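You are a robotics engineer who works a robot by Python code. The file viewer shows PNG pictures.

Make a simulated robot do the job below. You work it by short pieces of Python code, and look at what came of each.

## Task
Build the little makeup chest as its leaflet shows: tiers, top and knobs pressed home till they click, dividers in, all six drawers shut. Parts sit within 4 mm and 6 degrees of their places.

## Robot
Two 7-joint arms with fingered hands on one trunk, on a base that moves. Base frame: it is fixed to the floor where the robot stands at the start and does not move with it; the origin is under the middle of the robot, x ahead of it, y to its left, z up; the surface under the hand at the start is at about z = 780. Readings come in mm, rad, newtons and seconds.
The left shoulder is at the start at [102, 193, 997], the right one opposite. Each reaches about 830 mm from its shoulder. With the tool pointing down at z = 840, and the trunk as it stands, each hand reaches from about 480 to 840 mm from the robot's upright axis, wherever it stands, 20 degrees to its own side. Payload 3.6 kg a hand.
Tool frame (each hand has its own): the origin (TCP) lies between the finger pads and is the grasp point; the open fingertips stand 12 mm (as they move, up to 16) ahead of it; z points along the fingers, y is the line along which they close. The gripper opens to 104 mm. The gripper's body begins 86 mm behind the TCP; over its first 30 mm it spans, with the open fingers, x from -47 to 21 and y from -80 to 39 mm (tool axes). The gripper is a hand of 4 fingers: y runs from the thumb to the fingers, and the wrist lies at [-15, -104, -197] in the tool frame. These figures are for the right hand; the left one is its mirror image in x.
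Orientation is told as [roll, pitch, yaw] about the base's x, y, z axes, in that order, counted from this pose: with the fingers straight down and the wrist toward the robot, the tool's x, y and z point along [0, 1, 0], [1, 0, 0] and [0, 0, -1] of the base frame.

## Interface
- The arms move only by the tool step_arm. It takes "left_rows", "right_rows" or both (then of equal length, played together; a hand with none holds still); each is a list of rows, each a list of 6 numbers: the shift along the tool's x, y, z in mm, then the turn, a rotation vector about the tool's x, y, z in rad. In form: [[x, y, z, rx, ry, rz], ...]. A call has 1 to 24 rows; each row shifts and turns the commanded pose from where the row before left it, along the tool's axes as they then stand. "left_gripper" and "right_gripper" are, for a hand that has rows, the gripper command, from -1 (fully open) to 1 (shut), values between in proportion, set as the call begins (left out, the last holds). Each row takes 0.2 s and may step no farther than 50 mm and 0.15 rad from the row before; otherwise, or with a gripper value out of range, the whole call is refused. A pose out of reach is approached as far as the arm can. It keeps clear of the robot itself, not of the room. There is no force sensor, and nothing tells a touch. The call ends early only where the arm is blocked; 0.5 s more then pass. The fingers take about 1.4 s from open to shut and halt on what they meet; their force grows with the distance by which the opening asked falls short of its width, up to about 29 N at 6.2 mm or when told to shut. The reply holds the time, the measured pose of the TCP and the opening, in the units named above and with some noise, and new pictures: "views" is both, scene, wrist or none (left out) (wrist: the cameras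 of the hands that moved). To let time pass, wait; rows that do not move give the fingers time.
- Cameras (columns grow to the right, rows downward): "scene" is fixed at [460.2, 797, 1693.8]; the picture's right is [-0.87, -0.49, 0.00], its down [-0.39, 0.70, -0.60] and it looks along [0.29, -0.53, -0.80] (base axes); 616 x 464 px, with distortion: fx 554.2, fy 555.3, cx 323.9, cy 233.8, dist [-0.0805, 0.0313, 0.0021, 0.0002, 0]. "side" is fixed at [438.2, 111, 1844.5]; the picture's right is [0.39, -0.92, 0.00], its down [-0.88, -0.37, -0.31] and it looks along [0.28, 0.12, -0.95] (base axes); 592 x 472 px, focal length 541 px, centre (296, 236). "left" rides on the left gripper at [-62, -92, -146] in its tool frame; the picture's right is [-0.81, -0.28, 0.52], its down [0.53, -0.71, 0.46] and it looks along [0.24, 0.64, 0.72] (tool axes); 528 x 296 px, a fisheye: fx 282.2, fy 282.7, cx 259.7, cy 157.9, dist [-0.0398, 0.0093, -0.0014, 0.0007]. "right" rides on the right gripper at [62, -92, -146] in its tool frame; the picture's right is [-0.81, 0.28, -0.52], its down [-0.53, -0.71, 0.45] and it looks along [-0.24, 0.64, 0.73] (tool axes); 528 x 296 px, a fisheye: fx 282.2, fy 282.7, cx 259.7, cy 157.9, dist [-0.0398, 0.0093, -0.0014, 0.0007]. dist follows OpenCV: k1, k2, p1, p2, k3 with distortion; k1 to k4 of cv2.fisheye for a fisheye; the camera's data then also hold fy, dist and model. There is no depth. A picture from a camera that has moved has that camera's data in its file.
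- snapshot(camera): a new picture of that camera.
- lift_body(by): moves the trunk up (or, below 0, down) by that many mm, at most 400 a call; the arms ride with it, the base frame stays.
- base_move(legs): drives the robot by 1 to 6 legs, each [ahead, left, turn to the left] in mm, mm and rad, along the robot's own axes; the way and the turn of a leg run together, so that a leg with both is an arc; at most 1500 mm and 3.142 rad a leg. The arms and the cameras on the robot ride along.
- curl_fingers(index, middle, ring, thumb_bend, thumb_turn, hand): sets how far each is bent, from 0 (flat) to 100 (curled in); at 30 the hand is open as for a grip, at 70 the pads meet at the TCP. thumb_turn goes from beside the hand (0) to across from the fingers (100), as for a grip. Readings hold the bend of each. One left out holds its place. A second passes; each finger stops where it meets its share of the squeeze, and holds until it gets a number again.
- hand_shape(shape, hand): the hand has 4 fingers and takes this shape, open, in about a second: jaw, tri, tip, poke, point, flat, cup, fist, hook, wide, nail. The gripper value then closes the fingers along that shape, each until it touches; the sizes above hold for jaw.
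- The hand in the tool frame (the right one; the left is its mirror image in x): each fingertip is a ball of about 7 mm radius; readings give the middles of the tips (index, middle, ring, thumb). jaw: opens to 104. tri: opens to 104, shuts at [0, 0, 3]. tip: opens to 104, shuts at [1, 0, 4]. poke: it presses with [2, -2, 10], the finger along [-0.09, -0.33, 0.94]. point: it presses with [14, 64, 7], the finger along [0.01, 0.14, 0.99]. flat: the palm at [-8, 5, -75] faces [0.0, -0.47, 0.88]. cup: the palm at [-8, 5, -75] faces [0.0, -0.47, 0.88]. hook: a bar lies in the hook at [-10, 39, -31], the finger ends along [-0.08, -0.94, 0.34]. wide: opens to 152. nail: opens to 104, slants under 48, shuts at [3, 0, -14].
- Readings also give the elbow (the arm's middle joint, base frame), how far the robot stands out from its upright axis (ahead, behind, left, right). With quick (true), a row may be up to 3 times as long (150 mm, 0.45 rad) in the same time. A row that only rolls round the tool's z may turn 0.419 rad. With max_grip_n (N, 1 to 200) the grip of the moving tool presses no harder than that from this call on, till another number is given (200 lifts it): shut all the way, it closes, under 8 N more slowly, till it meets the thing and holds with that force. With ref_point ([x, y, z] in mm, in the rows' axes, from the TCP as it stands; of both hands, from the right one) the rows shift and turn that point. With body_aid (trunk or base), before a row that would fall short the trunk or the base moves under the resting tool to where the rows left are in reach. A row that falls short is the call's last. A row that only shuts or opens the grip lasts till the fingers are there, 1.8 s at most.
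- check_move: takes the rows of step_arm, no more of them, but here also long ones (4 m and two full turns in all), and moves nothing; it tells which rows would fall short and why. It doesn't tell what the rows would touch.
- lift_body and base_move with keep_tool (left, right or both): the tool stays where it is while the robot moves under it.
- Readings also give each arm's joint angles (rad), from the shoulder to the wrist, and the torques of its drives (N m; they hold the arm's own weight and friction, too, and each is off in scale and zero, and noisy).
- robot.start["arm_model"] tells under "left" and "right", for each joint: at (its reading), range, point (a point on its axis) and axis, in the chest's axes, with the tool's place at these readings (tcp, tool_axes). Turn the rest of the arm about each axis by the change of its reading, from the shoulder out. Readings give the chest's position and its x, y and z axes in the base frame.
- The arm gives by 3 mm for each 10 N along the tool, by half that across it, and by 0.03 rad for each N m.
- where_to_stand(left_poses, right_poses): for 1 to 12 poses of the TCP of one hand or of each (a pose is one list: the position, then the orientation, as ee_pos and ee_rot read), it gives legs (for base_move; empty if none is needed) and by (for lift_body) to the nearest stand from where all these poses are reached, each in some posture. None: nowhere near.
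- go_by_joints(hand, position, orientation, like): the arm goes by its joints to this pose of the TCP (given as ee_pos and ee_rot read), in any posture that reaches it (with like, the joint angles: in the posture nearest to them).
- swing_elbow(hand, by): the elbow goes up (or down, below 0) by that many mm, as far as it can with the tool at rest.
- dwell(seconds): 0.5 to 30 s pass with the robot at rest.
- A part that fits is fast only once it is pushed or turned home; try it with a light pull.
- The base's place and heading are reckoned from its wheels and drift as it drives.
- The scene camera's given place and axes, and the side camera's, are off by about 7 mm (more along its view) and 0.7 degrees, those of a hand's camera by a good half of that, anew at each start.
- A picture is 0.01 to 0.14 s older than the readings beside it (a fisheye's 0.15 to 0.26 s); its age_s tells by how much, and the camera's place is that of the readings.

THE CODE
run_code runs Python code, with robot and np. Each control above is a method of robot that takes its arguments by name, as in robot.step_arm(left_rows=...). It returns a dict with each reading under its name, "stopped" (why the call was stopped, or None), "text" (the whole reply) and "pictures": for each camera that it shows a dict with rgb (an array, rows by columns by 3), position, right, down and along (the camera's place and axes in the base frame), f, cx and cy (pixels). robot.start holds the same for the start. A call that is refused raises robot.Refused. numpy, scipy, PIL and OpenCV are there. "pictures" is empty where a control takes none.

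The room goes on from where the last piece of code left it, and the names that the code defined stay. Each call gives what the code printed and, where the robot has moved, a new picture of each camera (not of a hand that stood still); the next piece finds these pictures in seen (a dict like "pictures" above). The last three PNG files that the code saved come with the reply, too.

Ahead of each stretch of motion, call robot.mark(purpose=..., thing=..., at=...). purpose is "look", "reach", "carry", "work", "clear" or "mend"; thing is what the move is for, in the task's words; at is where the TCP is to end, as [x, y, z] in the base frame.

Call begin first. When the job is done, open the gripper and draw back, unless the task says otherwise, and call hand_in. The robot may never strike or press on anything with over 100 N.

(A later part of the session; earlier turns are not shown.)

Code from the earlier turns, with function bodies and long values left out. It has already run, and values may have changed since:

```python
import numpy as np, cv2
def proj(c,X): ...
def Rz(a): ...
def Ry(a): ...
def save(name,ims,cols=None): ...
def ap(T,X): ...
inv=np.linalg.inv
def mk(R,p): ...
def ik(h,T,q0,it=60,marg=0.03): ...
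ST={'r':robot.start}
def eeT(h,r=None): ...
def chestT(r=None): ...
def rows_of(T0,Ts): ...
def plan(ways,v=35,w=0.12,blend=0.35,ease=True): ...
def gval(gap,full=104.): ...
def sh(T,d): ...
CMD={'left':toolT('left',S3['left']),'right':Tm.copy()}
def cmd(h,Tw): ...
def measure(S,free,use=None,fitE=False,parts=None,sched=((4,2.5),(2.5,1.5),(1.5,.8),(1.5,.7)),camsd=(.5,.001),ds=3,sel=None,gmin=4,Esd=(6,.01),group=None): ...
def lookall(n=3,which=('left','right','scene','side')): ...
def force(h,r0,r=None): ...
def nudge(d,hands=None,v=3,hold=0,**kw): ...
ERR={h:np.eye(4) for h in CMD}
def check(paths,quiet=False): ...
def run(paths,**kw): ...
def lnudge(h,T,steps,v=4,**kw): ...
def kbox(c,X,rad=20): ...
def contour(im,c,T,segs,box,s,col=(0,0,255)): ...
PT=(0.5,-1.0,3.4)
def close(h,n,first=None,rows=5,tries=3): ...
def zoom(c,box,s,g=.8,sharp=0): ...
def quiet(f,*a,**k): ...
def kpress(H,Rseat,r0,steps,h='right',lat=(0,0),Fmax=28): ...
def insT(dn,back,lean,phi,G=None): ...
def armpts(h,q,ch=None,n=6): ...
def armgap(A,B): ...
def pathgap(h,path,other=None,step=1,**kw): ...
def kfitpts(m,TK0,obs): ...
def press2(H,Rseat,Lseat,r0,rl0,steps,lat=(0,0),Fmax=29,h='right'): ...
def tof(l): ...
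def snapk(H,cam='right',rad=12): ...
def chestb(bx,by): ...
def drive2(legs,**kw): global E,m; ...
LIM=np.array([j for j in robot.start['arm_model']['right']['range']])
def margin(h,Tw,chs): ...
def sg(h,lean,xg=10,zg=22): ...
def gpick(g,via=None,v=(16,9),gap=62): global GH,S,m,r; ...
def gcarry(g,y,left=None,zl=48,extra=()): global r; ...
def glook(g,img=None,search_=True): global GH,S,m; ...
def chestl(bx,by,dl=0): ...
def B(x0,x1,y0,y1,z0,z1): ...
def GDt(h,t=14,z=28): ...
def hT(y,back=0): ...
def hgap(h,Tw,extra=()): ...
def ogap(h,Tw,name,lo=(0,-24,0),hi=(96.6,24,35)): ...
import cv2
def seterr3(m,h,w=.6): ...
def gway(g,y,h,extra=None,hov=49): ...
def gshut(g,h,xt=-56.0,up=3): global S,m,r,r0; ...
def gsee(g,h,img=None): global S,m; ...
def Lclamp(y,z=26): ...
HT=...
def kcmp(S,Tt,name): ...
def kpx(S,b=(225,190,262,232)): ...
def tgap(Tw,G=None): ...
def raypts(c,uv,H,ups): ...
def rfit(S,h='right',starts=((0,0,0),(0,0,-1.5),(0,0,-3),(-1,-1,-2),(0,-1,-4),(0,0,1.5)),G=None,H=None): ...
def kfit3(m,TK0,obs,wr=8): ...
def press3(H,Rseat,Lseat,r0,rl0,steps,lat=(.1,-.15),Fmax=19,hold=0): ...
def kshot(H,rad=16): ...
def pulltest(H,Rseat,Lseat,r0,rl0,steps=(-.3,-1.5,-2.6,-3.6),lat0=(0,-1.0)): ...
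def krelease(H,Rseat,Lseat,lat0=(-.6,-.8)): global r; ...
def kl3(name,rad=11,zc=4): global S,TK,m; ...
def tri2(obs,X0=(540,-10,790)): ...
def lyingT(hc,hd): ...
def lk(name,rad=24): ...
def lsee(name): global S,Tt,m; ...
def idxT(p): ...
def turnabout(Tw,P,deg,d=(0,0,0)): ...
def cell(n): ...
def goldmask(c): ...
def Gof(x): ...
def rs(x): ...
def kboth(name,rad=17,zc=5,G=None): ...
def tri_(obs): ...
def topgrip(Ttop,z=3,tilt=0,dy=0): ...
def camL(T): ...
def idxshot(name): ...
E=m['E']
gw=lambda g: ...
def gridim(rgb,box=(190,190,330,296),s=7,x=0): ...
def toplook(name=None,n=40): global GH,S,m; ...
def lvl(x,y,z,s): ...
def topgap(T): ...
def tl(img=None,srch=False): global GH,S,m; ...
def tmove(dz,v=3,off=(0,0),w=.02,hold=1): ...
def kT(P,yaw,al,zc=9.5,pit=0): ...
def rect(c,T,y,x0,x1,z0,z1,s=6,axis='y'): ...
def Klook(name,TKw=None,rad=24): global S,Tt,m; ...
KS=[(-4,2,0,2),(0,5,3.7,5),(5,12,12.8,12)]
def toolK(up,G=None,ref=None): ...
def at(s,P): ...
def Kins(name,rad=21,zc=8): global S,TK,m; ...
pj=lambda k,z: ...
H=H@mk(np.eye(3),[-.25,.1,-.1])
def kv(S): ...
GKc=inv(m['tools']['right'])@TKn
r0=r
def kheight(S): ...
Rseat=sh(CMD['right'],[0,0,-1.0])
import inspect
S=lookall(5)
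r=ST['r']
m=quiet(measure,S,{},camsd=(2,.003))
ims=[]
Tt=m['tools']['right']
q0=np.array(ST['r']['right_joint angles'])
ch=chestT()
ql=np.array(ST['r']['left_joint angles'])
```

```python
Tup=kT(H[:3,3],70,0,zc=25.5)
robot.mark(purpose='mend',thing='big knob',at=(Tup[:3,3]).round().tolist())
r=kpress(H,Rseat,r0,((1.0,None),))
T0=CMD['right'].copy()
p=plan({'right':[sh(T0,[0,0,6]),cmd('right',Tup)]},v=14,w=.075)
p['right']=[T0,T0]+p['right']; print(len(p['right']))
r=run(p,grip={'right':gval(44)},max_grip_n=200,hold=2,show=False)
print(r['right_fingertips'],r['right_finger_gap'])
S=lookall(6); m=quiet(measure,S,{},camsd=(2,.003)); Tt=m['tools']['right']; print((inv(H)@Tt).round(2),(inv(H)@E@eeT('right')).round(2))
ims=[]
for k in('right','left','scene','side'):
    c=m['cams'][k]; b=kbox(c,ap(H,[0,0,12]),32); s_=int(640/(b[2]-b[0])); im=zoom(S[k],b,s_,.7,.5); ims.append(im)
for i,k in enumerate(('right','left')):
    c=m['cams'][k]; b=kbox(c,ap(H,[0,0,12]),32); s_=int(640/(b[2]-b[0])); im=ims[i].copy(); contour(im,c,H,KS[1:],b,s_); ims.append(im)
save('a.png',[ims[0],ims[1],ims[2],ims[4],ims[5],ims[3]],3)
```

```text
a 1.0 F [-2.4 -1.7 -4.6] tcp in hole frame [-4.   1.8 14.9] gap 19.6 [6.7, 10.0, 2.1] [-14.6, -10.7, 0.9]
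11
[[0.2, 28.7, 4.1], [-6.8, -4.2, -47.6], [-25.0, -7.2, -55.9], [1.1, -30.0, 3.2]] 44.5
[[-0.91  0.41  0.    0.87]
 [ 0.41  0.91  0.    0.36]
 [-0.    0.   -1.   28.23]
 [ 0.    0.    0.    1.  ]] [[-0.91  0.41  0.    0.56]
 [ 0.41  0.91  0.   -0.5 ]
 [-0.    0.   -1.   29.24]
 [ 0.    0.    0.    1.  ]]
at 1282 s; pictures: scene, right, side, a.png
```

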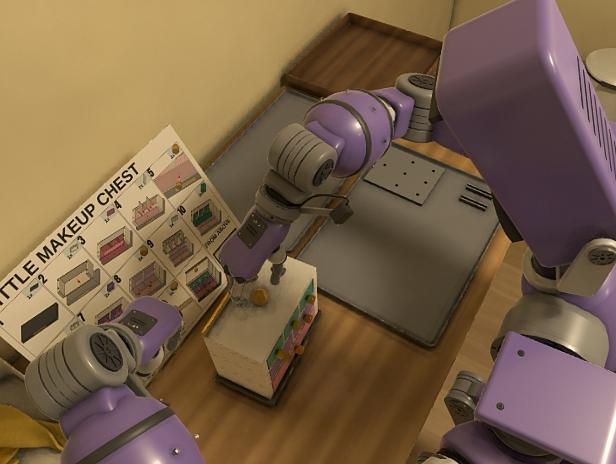

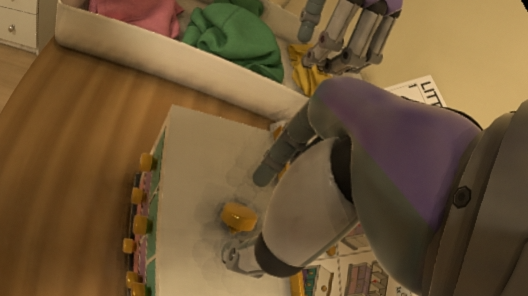

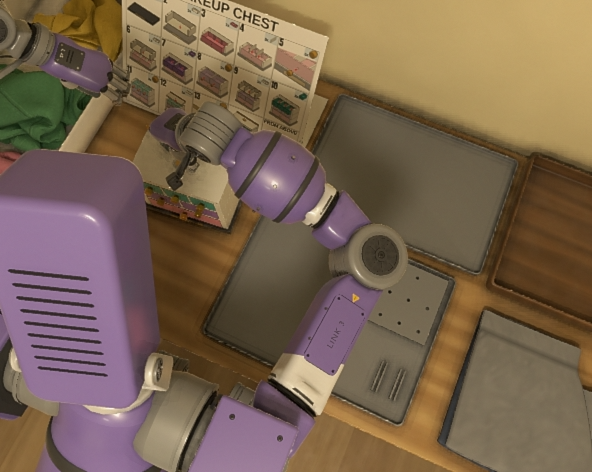

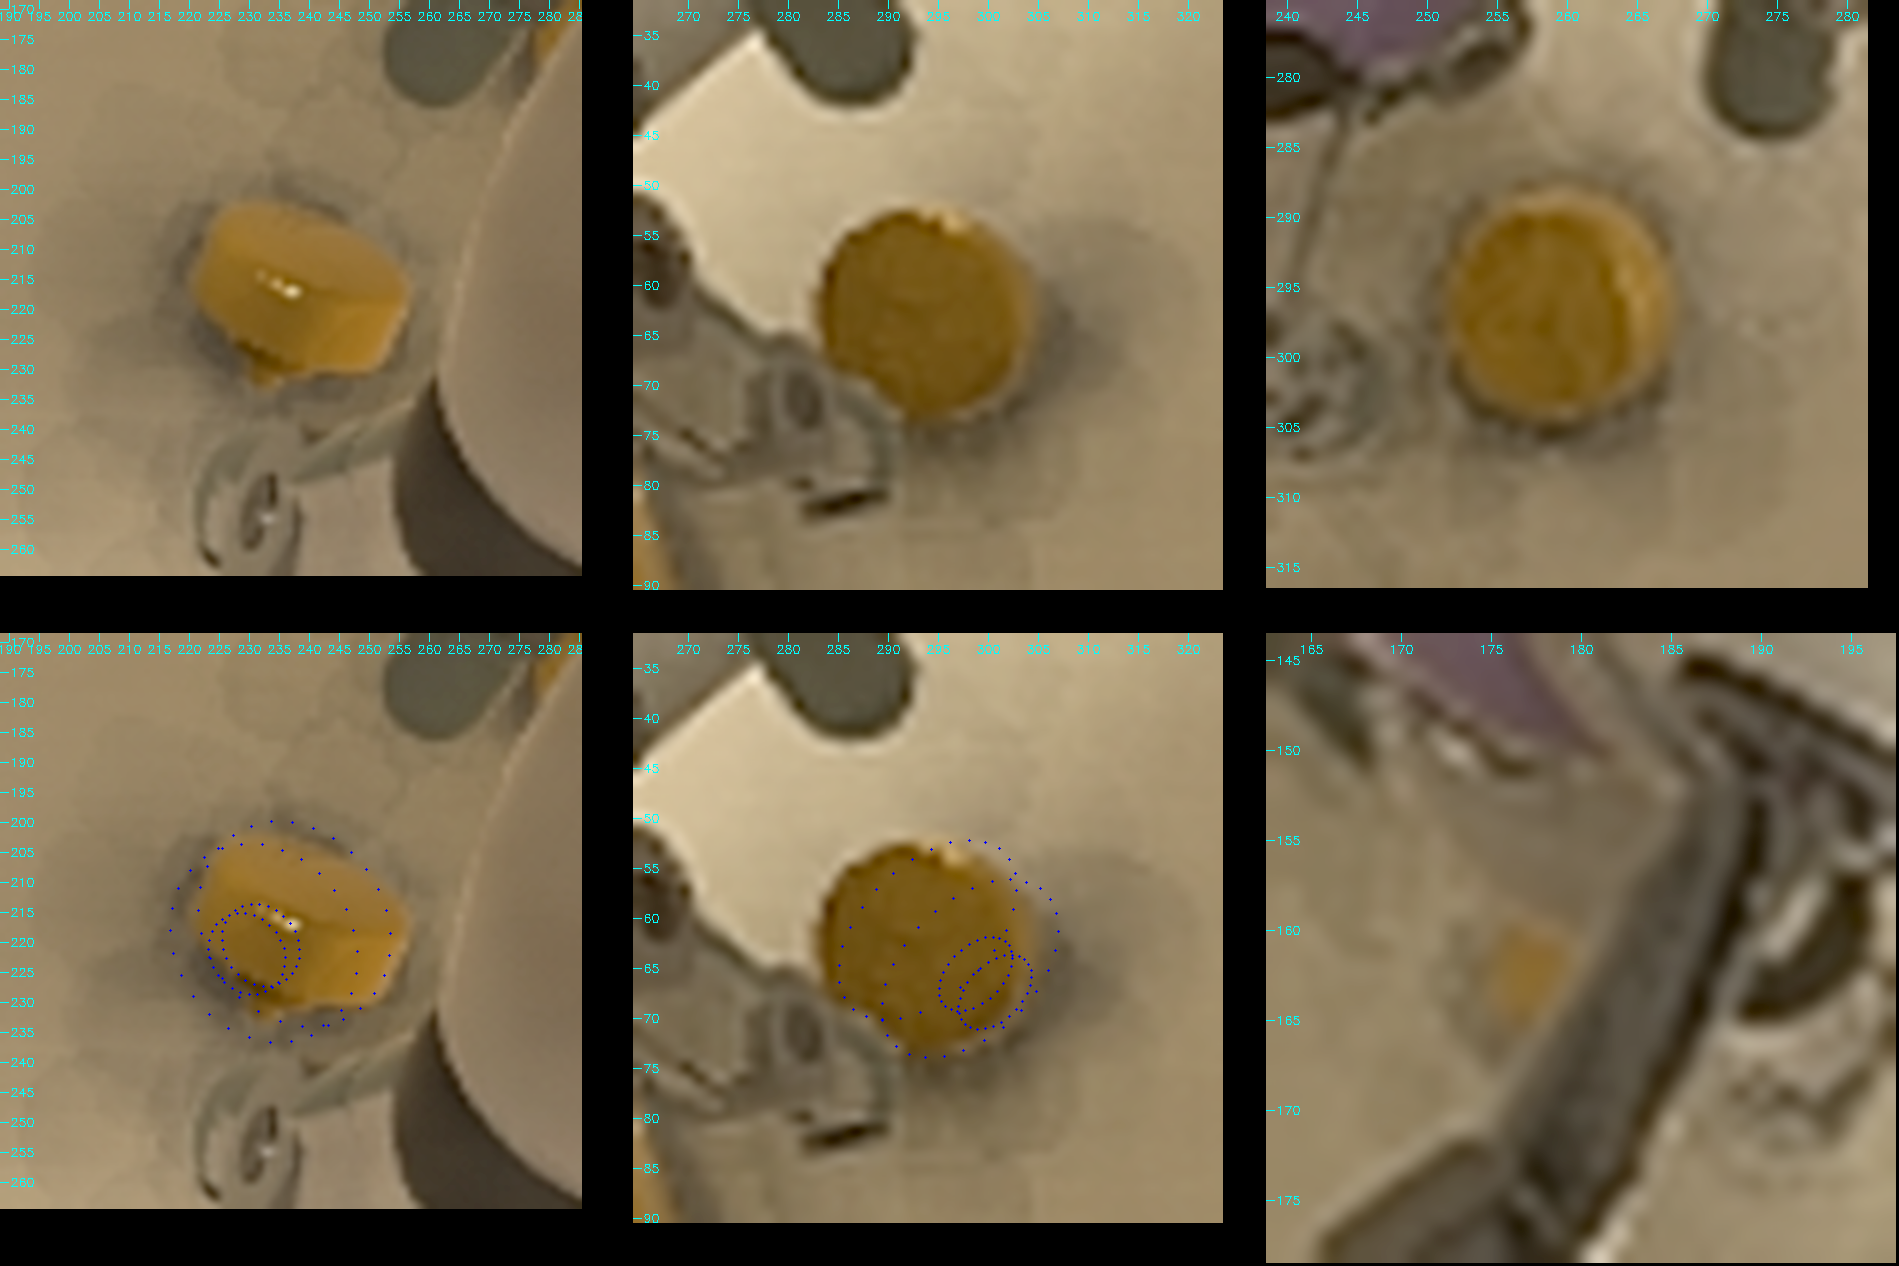

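```python
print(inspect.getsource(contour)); 
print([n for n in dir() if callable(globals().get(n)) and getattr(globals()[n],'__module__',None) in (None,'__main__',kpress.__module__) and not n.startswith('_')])
S=lookall(12); m=quiet(measure,S,{},camsd=(2,.003))
ims=[]
for k in('right','left','scene'):
    c=m['cams'][k]; b=kbox(c,ap(H,[0,0,6]),24); s_=int(640/(b[2]-b[0])); ims.append(zoom(S[k],b,s_,.7,.5))
save('a.png',ims,3)
```

```text
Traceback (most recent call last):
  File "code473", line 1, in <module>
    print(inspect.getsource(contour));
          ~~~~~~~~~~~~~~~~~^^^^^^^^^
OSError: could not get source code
at 1282 s; pictures: none, as the robot has not moved
```

```python
import types
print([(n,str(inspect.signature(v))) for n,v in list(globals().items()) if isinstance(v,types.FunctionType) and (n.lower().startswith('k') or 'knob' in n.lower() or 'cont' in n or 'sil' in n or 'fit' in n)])
S=lookall(12); m=quiet(measure,S,{},camsd=(2,.003))
ims=[]
for k in('right','left','scene'):
    c=m['cams'][k]; b=kbox(c,ap(H,[0,0,6]),24); s_=int(640/(b[2]-b[0])); ims.append(zoom(S[k],b,s_,.7,.5))
save('a.png',ims,3)
```

```text
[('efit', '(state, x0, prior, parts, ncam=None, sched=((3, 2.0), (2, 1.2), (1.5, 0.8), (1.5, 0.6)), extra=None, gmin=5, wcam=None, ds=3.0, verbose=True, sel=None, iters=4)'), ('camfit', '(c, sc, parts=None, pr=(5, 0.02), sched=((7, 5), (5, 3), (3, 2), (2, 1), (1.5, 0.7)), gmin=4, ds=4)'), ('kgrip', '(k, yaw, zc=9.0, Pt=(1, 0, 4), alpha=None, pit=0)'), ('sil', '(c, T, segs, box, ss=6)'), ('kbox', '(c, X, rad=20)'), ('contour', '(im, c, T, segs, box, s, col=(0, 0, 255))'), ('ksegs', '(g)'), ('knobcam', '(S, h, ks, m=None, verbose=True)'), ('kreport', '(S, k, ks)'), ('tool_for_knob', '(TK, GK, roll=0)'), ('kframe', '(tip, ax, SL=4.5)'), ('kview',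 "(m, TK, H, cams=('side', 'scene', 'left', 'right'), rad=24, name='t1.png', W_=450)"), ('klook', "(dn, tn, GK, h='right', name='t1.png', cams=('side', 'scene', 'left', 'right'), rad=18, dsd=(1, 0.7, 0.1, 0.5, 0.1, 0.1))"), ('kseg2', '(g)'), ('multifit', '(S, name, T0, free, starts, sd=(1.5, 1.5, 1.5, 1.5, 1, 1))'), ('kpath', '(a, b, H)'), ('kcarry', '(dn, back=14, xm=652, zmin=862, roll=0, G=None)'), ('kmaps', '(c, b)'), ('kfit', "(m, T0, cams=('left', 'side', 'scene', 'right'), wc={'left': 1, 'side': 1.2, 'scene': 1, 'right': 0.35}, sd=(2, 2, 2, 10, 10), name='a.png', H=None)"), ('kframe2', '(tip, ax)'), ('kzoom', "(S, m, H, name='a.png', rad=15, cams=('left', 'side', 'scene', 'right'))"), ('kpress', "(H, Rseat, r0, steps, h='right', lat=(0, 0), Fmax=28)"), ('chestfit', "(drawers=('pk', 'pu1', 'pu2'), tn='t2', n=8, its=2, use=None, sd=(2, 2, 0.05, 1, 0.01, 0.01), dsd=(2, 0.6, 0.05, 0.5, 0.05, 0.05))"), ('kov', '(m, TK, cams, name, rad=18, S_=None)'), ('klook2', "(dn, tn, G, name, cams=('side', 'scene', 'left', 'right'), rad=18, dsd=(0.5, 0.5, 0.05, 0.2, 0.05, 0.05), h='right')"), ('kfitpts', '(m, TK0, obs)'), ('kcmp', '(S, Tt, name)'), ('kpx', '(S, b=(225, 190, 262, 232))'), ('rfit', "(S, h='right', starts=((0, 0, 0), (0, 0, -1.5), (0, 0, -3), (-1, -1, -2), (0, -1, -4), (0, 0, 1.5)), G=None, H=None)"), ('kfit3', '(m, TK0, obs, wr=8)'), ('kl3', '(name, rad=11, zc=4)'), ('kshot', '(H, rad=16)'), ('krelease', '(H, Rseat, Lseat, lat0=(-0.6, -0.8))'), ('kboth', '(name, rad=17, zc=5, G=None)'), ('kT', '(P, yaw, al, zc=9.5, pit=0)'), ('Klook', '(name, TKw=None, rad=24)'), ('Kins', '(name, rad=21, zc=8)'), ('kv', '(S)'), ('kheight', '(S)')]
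at 1282 s; pictures: a.png
```

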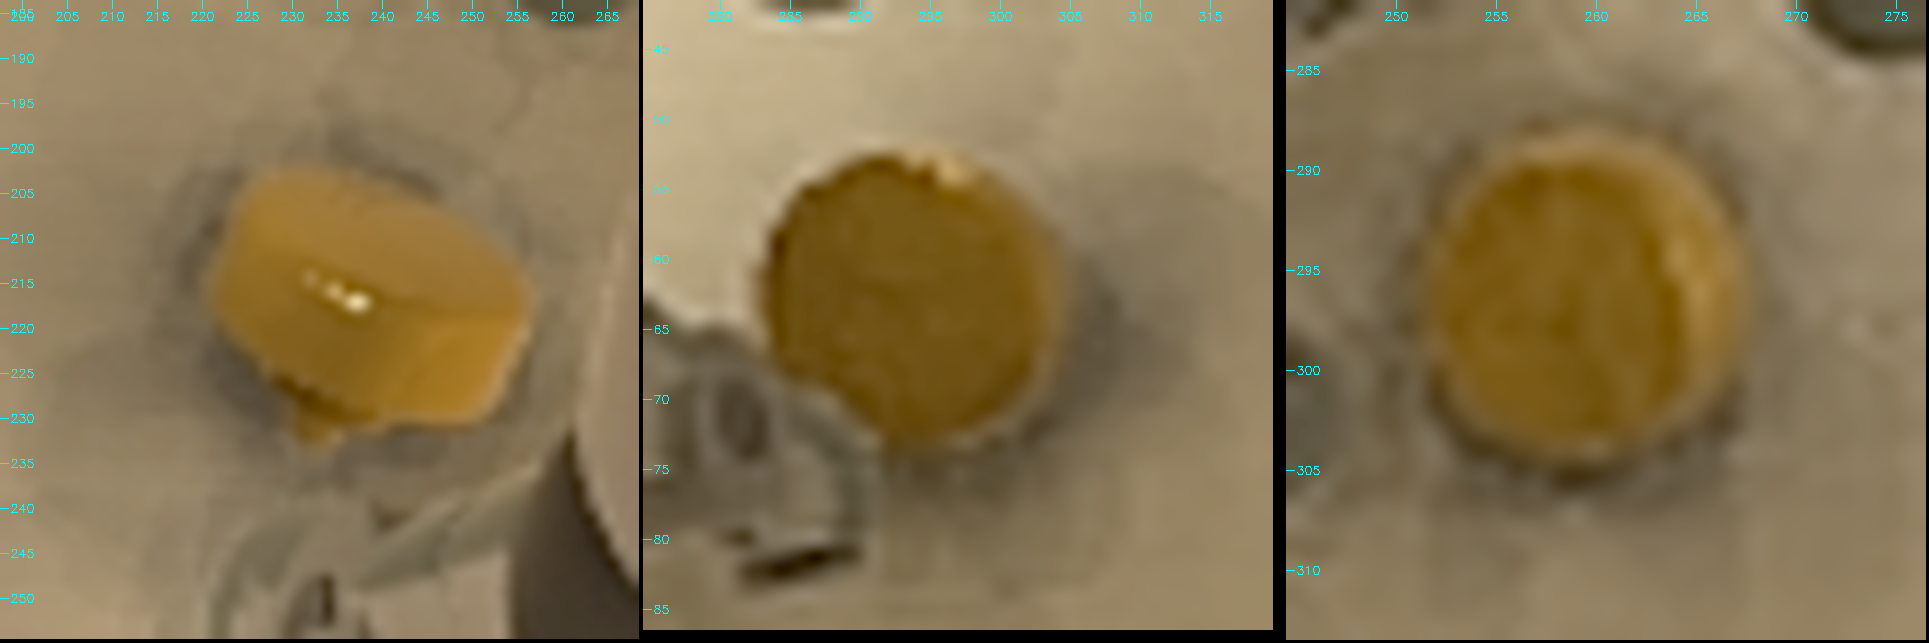

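```python
from scipy.optimize import least_squares, minimize
from scipy.spatial import ConvexHull
from scipy.spatial.transform import Rotation as Rot_
def KT(p):
    az,ti=np.radians(p[3]),np.radians(p[4])
    R=Rz(az)@Ry(ti)
    return H@mk(R,np.array(p[:3])-R@np.array([0,0,8.9]))   # p[:3] = head centre in hole frame
tt=np.linspace(0,2*np.pi,48,endpoint=False)
def cyl(z0,r0_,z1,r1_): return np.r_[np.c_[r0_*np.cos(tt),r0_*np.sin(tt),np.full(48,z0)],np.c_[r1_*np.cos(tt),r1_*np.sin(tt),np.full(48,z1)]]
KP=[cyl(*s) for s in KS]
def sdpoly(Q,pts):
    h=ConvexHull(Q); return (pts@h.equations[:,:2].T+h.equations[:,2]).max(1)
def edgepts(S,k,c,ctr,rad=24,thr=None):
    b=kbox(c,ctr,rad); im=S[k]['frgb'].astype(np.float32); g=(im[...,0]-im[...,2])/(im[...,0]+1)
    sub=g[b[1]:b[3],b[0]:b[2]]; up=cv2.resize(sub,None,fx=8,fy=8,interpolation=cv2.INTER_CUBIC)
    lo=np.percentile(up,25); hi=np.percentile(up,92); th=thr or (lo+.42*(hi-lo))
    n,lab=cv2.connectedComponents((up>th).astype(np.uint8)); u=((proj(c,ctr[None])[0]-b[:2]+.5)*8).astype(int)
    cs,_=cv2.findContours((lab==lab[u[1],u[0]]).astype(np.uint8),cv2.RETR_EXTERNAL,cv2.CHAIN_APPROX_NONE)
    P=(max(cs,key=len)[:,0,:]+.5)/8-.5+b[:2]; return P[::max(1,len(P)//80)],b,(lo,hi)
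def Kfit(S,m,p0,cams=('right','left','scene'),name='a.png',rest=True,rad=24):
    ctr=ap(H,p0[:3]); ob={k:edgepts(S,k,m['cams'][k],ctr,rad) for k in cams}
    def res(p):
        T=KT(p[:5]); o=[]
        for i,k in enumerate(cams):
            c=m['cams'][k]; d=np.min([sdpoly(proj(c,ap(T,X))+p[6+2*i:8+2*i],ob[k][0]) for X in KP],0)-p[5]; o.append(d/.35)
        o.append(p[6:]/.12); o.append([p[5]/.1])
        if rest: o.append([ap(inv(H)@T,KP[2])[:,2].min()/.1])
        return np.concatenate(o)
    s=least_squares(res,np.r_[p0,0,np.zeros(2*len(cams))],loss='soft_l1',x_scale=np.r_[1,1,1,5,5,.3,np.ones(2*len(cams))*.3],diff_step=None)
    p=s.x; T=KT(p[:5]); L=inv(H)@T
    print('p',p.round(2),'cost',round(s.cost,1),'tip',ap(L,[0,0,-4.]).round(1),'lowest',[ap(L,X)[:,2].min().round(1) for X in KP])
    ims=[]
    for k in cams:
        c=m['cams'][k]; b=ob[k][1]; s_=int(640/(b[2]-b[0])); im=zoom(S[k],b,s_,.7,.5); contour(im,c,T,KS,b,s_); contour(im,c,H,[(0,2.5,0,2.5)],b,s_,(0,255,0))
        for u in ob[k][0]: cv2.circle(im,tuple(((u-b[:2]+.5)*s_).astype(int).tolist()),1,(255,0,0),-1)
        ims.append(im)
    save(name,ims,3); return p,T
pK,TKw=Kfit(S,m,[2,3,9,70,38],rest=False,name='b.png')
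pK,TKw=Kfit(S,m,[2,3,9,70,38])
```

```text
p [ 1.74  0.74 10.74 87.28 38.42 -0.08 -0.03 -0.02 -0.12 -0.01 -0.04  0.23] cost 170.2 tip [ 1.4 -7.3  0.6] lowest [np.float64(-0.6), np.float64(0.7), np.float64(0.2)]
p [ 1.79  0.76 10.58 87.27 38.51 -0.07  0.   -0.05 -0.18 -0.1  -0.02  0.18] cost 170.8 tip [ 1.4 -7.3  0.5] lowest [np.float64(-0.8), np.float64(0.5), np.float64(0.1)]
at 1282 s; pictures: b.png, a.png
```

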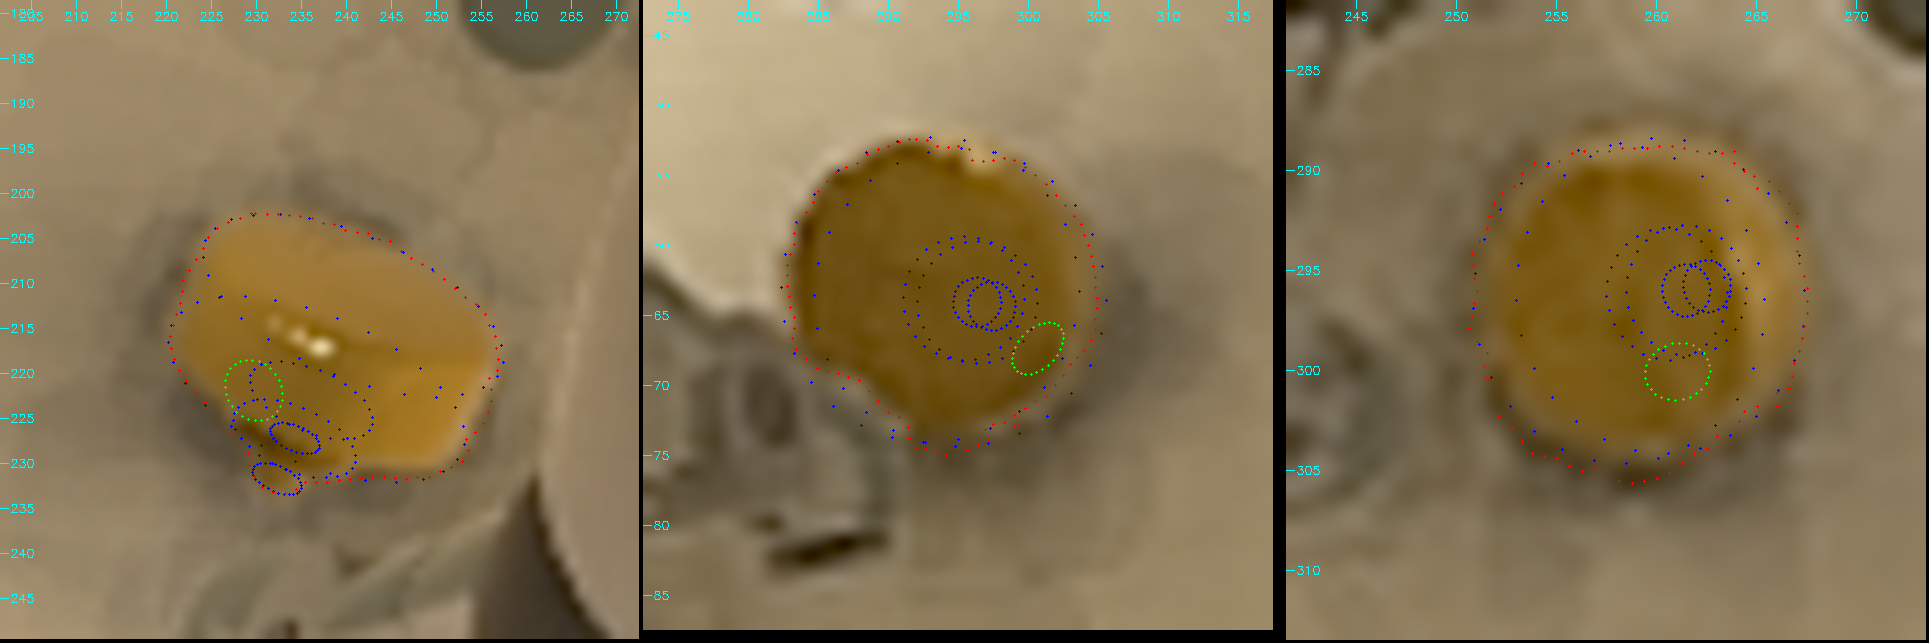

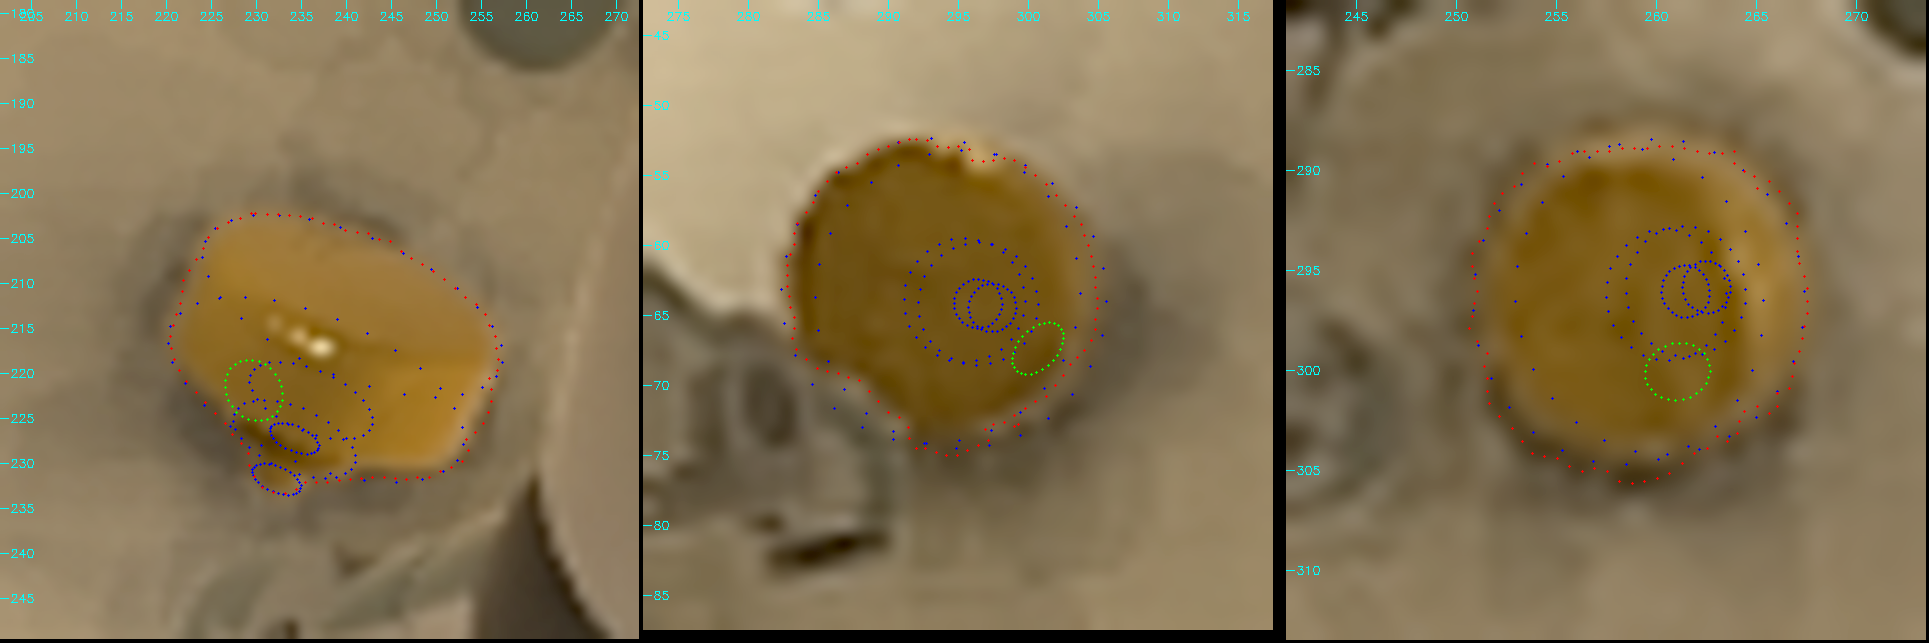

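```python
q0=np.array(ST['r']['right_joint angles']); ch=chestT(); ql=np.array(ST['r']['left_joint angles'])
Pc=ap(H,[1.8,.75,0]); azw=87.3+np.degrees(np.arctan2(H[1,0],H[0,0])); print(azw,Pc)
def kchk(Tw):
    q,e=ik('right',inv(ch)@cmd('right',Tw),q0); A=armpts('right',q); mg=np.minimum(q-LIM[:,0],LIM[:,1]-q)
    t=robot.check_move(right_rows=rows_of(CMD['right'],[cmd('right',Tw)]))['text']
    return 'e',round(e,3),'mg',mg.min().round(2),int(mg.argmin()+1),q.round(2).tolist(),'armgap',armgap(A,armpts('left',ql))[0],'ok' if 'every row is in reach' in t else t[:150]
for al in (-39,-30,-25,-20,-15,-10,0): print('grip',al,*kchk(kT(Pc,azw-90,al,zc=10.6)))
for yaw in (2,25,45,70):
    for al in (10,20,30): print('ins',yaw,al,*kchk(kT(H[:3,3],yaw,al,zc=12)))
print(HT.shape, HT[HT[:,0]<-20].round(0)[:40])
print(GKc.round(2))
```

```text
91.65699132544889 [761.03 464.77 944.46]
grip -39 e 0.038 mg 0.03 2 [2.39, -0.37, -1.71, 1.3, 1.16, -1.98, 1.26] armgap 44 right hand would fall short: row 1 (row 1: the arm would meet the robot's body; short by 1.0 mm and 0.087 rad; the last pose is in reach with the trun
grip -30 e 0.0 mg 0.04 6 [2.34, -0.3, -1.62, 1.38, 1.11, -1.97, 1.34] armgap 48 ok
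grip -25 e 0.001 mg 0.03 6 [2.29, -0.25, -1.55, 1.45, 1.05, -1.98, 1.37] armgap 54 ok
grip -20 e 0.0 mg 0.05 6 [2.26, -0.19, -1.5, 1.52, 1.02, -1.96, 1.41] armgap 60 ok
grip -15 e 0.0 mg 0.08 6 [2.23, -0.14, -1.47, 1.58, 1.01, -1.93, 1.46] armgap 67 ok
grip -10 e 0.0 mg 0.11 6 [2.21, -0.09, -1.44, 1.65, 0.99, -1.89, 1.51] armgap 74 ok
grip 0 e 0.0 mg 0.2 6 [2.15, 0.02, -1.38, 1.77, 0.96, -1.81, 1.59] armgap 89 ok
ins 2 10 e 0.0 mg 0.29 6 [2.08, 0.12, -1.33, 1.89, 0.91, -1.72, 1.65] armgap 104 ok
ins 2 20 e 0.001 mg 0.4 6 [1.99, 0.21, -1.28, 1.99, 0.85, -1.61, 1.71] armgap 114 ok
ins 2 30 e 0.001 mg 0.44 4 [1.89, 0.3, -1.23, 2.07, 0.78, -1.49, 1.75] armgap 119 ok
ins 25 10 e 0.0 mg 0.56 6 [2.06, 0.23, -1.3, 1.89, 1.03, -1.45, 1.23] armgap 88 ok
ins 25 20 e 0.0 mg 0.59 4 [1.98, 0.31, -1.24, 1.92, 1.05, -1.32, 1.24] armgap 96 ok
ins 25 30 e 0.0 mg 0.57 4 [1.88, 0.38, -1.18, 1.94, 1.08, -1.19, 1.23] armgap 103 ok
ins 45 10 e 0.0 mg 0.67 2 [2.03, 0.27, -1.26, 1.81, 1.21, -1.28, 0.78] armgap 73 ok
ins 45 20 e 0.0 mg 0.72 2 [1.95, 0.31, -1.2, 1.78, 1.31, -1.2, 0.74] armgap 80 ok
ins 45 30 e 0.0 mg 0.75 2 [1.87, 0.35, -1.14, 1.73, 1.42, -1.13, 0.68] armgap 86 ok
ins 70 10 e 0.0 mg 0.64 2 [2.0, 0.24, -1.2, 1.62, 1.51, -1.25, 0.16] armgap 58 ok
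ins 70 20 e 0.0 mg 0.63 2 [1.95, 0.23, -1.16, 1.5, 1.66, -1.26, 0.1] armgap 60 ok
ins 70 30 e 0.0 mg 0.61 2 [1.92, 0.21, -1.13, 1.38, 1.79, -1.29, 0.04] armgap 64 ok
(26, 4) [[-26.  30. -24.  10.]
 [-26.  15. -25.  10.]
 [-26.   2. -30.  10.]
 [-26.  28. -50.  10.]
 [-26.  22. -75.  10.]
 [-27.  20. -92.  16.]]
[[-0.8   0.3  -0.52  3.22]
 [ 0.34  0.94  0.02  0.69]
 [ 0.49 -0.17 -0.86 12.08]
 [ 0.    0.    0.    1.  ]]
at 1282 s; pictures: scene, side
```

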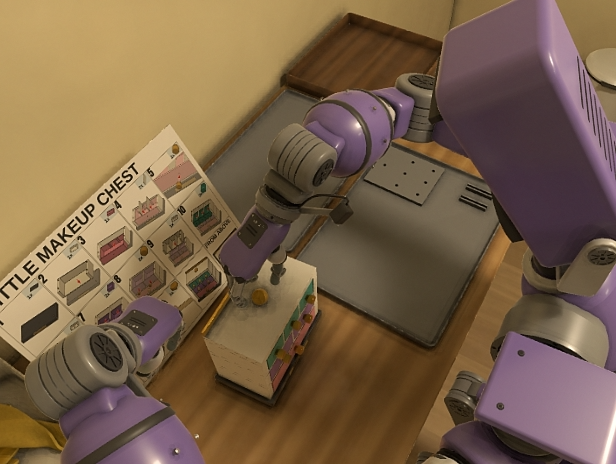

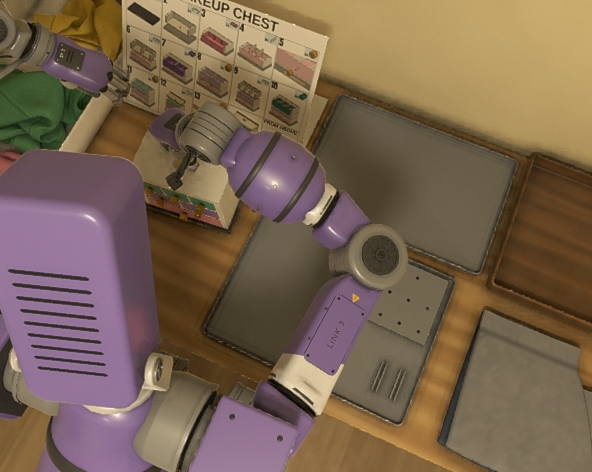

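```python
KY2,KA2=azw-90,-22
Tg=kT(Pc,KY2,KA2,zc=10.7)
robot.mark(purpose='mend',thing='big knob',at=Tg[:3,3].round().tolist())
p=plan({'right':[cmd('right',kT(Pc,30,-12,zc=24)),cmd('right',kT(Pc,KY2,KA2,zc=14))]},v=25,w=.11)
print(len(p['right'])); pathgap('right',p['right'],step=4)
r=run(p,grip={'right':gval(40)},hold=2,show=False)
print(r['right_fingertips'],r['right_finger_gap'])
def Kv(name='a.png',rad=32,T=None):
    global S,m,Tt
    S=lookall(8); m=quiet(measure,S,{},camsd=(2,.003)); Tt=m['tools']['right']; r=ST['r']
    for i in (0,3): print('tip',i,'cam',ap(inv(H)@Tt,r['right_fingertips'][i]).round(1),'ee',ap(inv(H)@E@eeT('right'),r['right_fingertips'][i]).round(1))
    ims=[]
    for k in('right','left','scene','side'):
        c=m['cams'][k]; b=kbox(c,ap(H,[0,0,10]),rad); s_=int(640/(b[2]-b[0])); im=zoom(S[k],b,s_,.7,.5)
        if T is not None: contour(im,c,T,KS,b,s_)
        for i in (0,3):
            X=ap(Tt,r['right_fingertips'][i]); u=proj(c,X[None])[0]; bb=kbox(c,X,70); cv2.circle(im,tuple(((u-b[:2]+.5)*s_).astype(int).tolist()),int((bb[2]-bb[0])/20*s_),(255,0,0),1)
        ims.append(im)
    save(name,ims,2)
Kv(T=TKw)
```

```text
13
0 [761.0, 465.0, 975.0] chest (64, 20) arm (53, 16, 16) table 174 q [2.1, 0.2, -1.2, 1.7, 1.3, -1.3, 0.3]
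4 [762.0, 465.0, 974.0] chest (63, 20) arm (57, 16, 16) table 173 q [2.2, 0.1, -1.4, 1.8, 1.1, -1.5, 0.8]
8 [762.0, 465.0, 970.0] chest (60, 20) arm (63, 16, 16) table 169 q [2.2, -0.0, -1.4, 1.7, 1.0, -1.8, 1.2]
12 [763.0, 466.0, 963.0] chest (53, 20) arm (57, 15, 16) table 162 q [2.3, -0.2, -1.5, 1.5, 1.0, -2.0, 1.4]
[[0.7, 26.4, 4.4], [-8.0, -4.5, -47.4], [-25.1, -6.7, -55.5], [0.2, -26.7, 1.9]] 40.9
tip 0 cam [29.4 -2.3 11.8] ee [27.7 -1.9 13.7]
tip 3 cam [-23.6   0.9  14.4] ee [-25.3   1.3  16.2]
at 1285 s; pictures: scene, right, side, a.png
```

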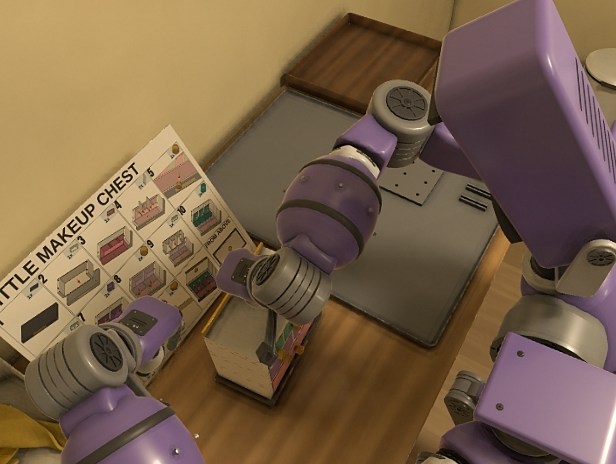

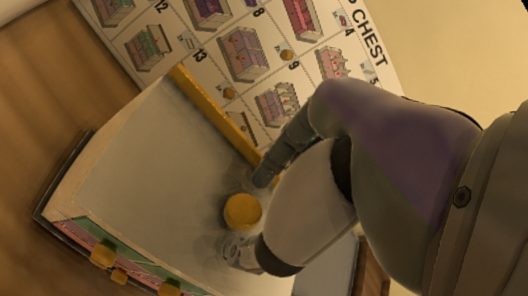

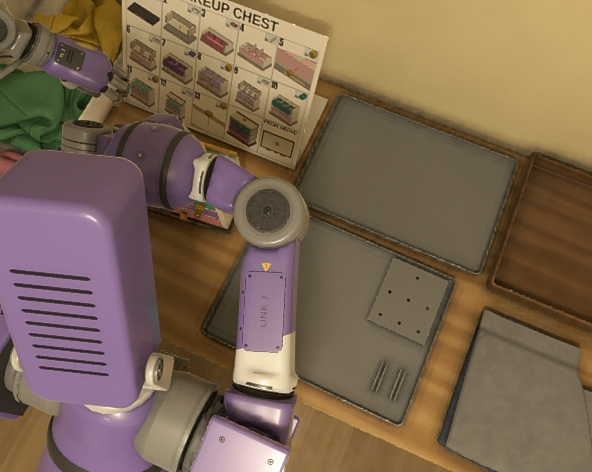

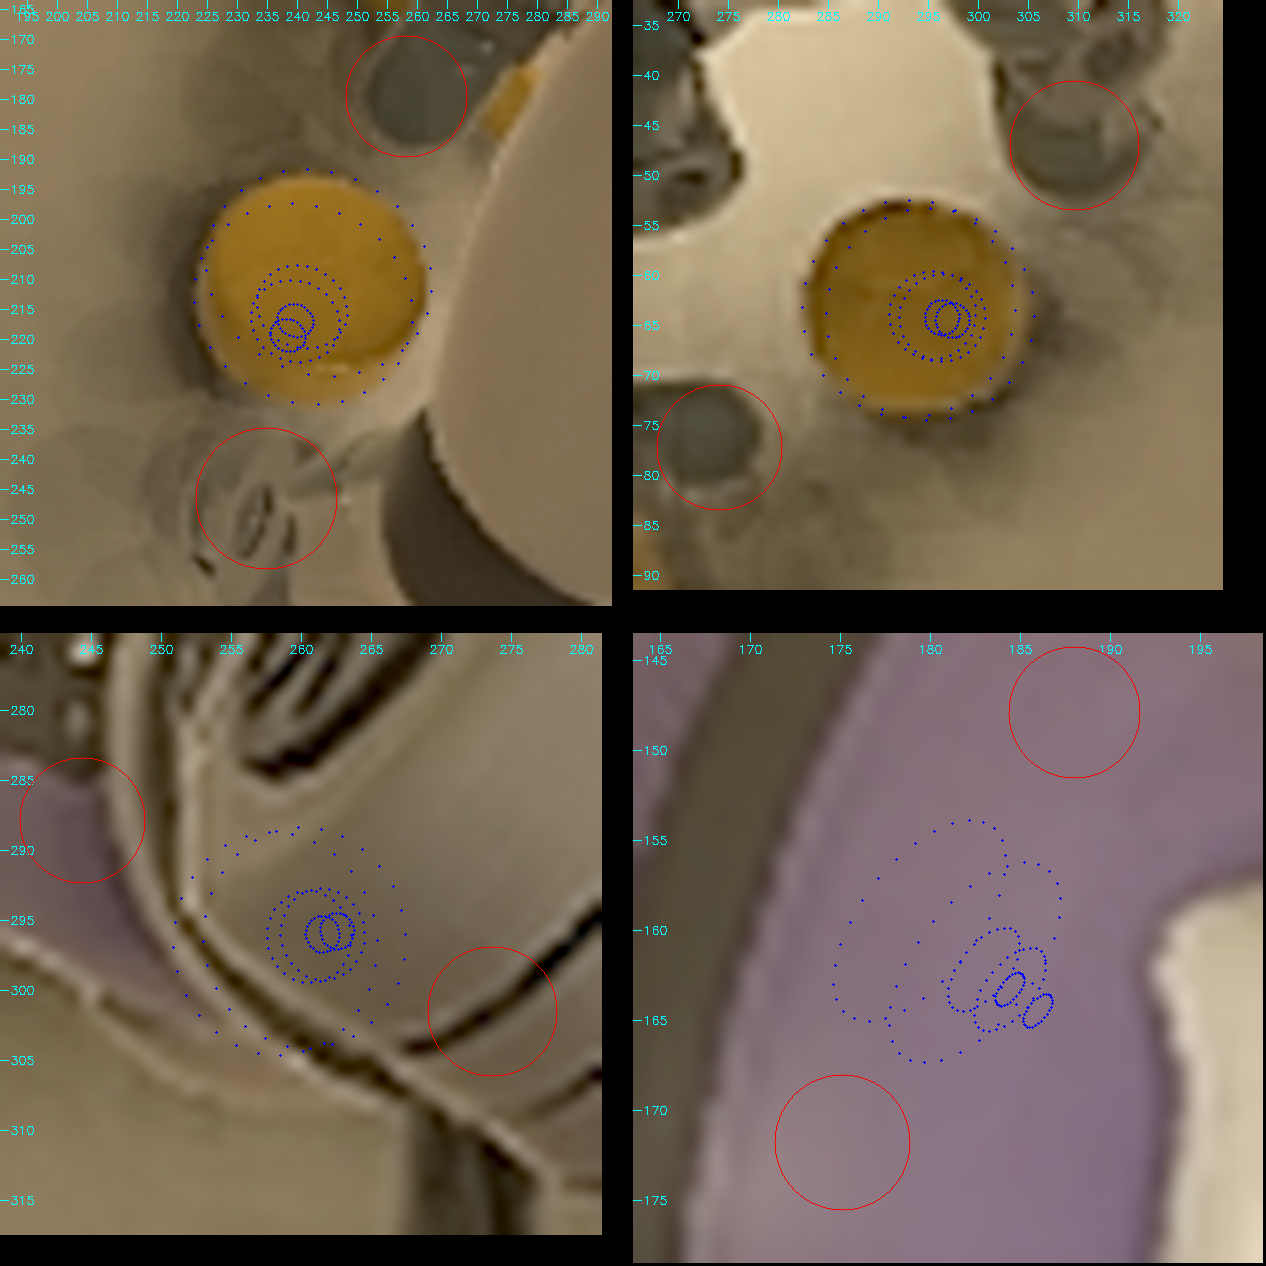

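```python
e=np.array([1.8,.75,10.6])-ap(inv(H)@Tt,PT); print(e.round(2))
r=lnudge('right',H,[e],v=2,hold=2,show=False)
Kv(T=TKw,rad=30); print(ap(inv(H)@Tt,PT).round(2))
```

```text
[-0.21  1.44 -2.26]
tip 0 cam [29.4 -0.3  9.9] ee [28.9 -0.7  9.9]
tip 3 cam [-23.6   2.8  12.5] ee [-24.2   2.5  12.4]
[ 2.08  1.22 10.93]
at 1286 s; pictures: scene, right, side, a.png
```

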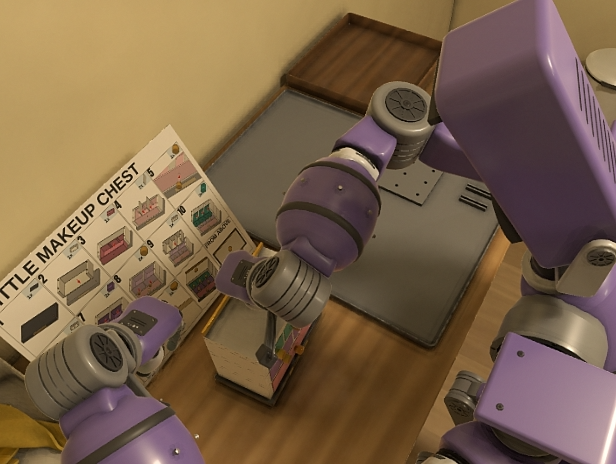

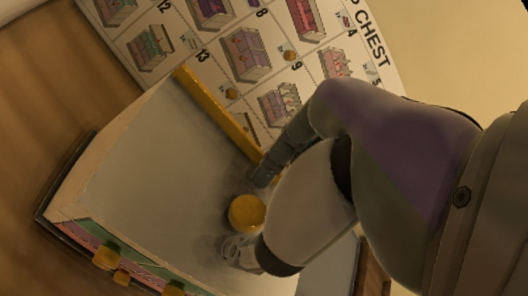

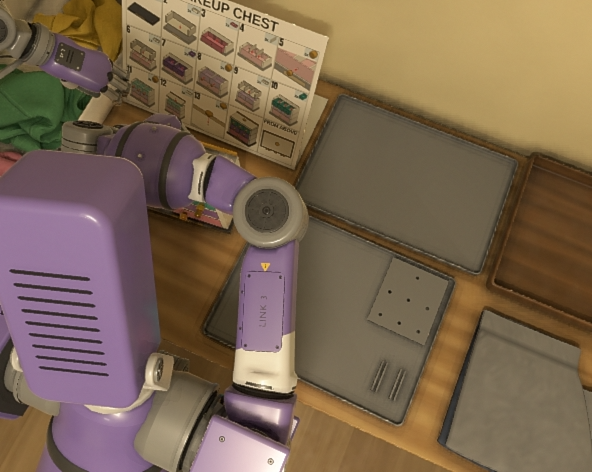

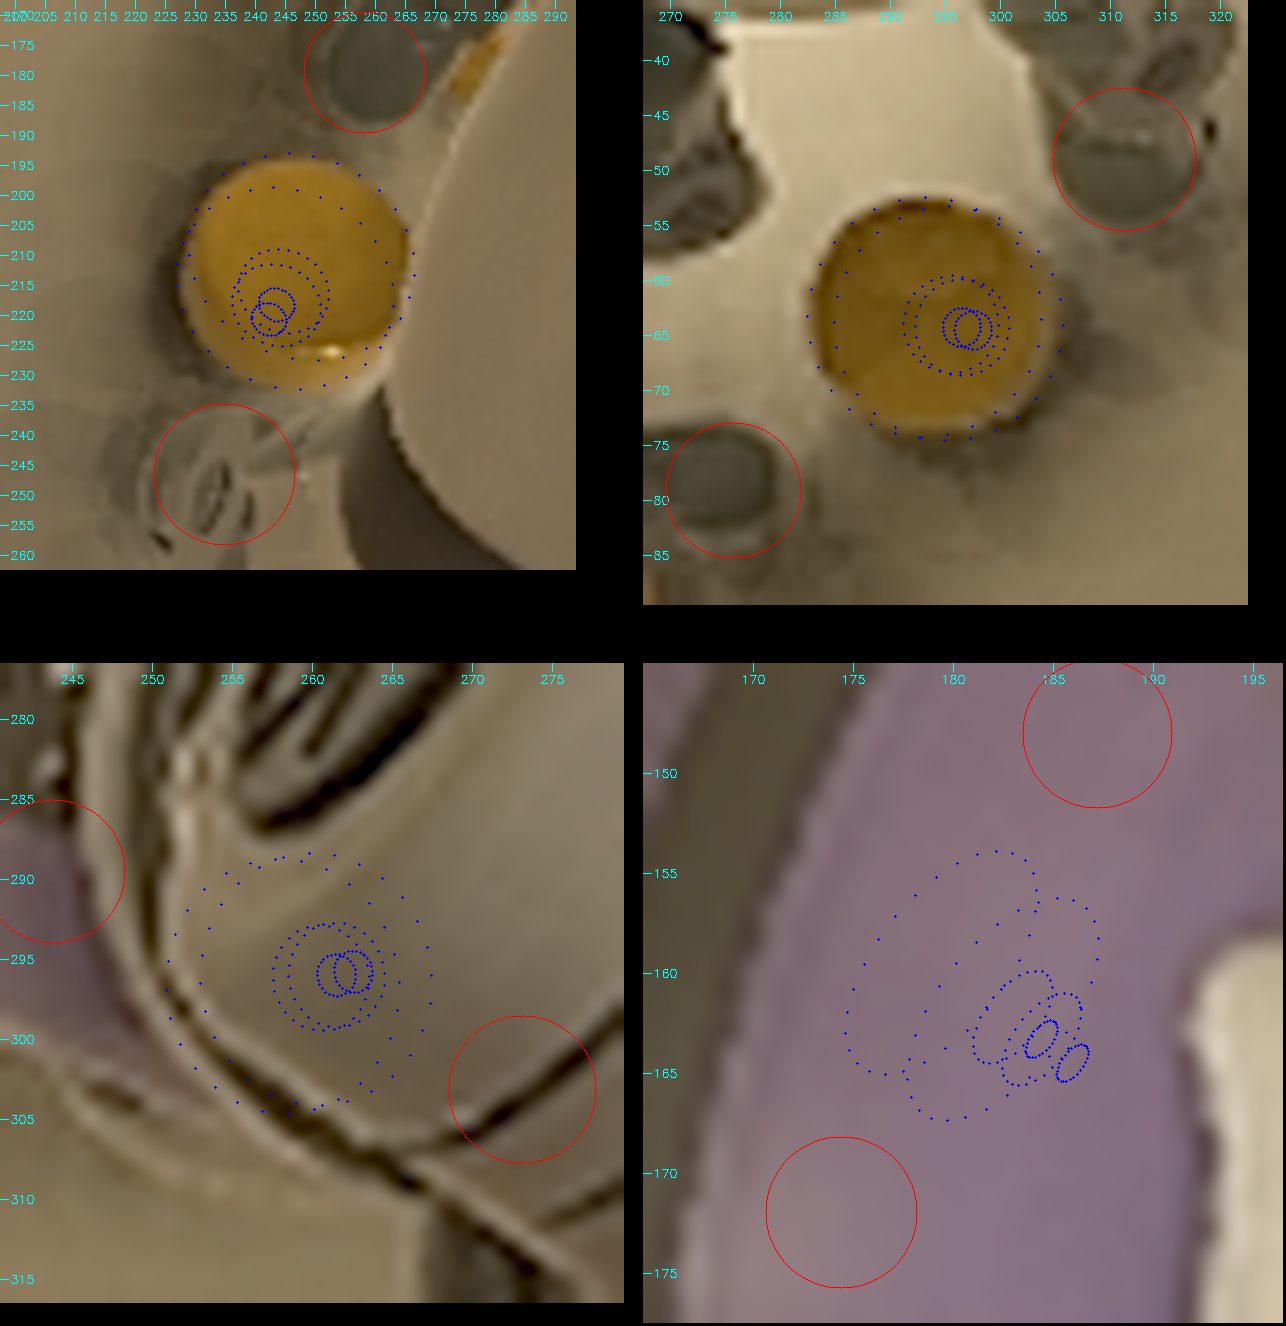

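```python
r=close('right',6,rows=6)
Kv(T=TKw,rad=30)
```

```text
gap 19.4 [[-0.1, 15.0, 4.4], [-7.8, -3.1, -56.9], [-25.2, -6.1, -64.1], [0.3, -20.2, 2.7]]
tip 0 cam [17.2 -0.3 14.3] ee [17.4 -0.9 10.2]
tip 3 cam [-18.    2.4  15.7] ee [-17.7   1.9  11.6]
at 1289 s; pictures: scene, right, side, a.png
```

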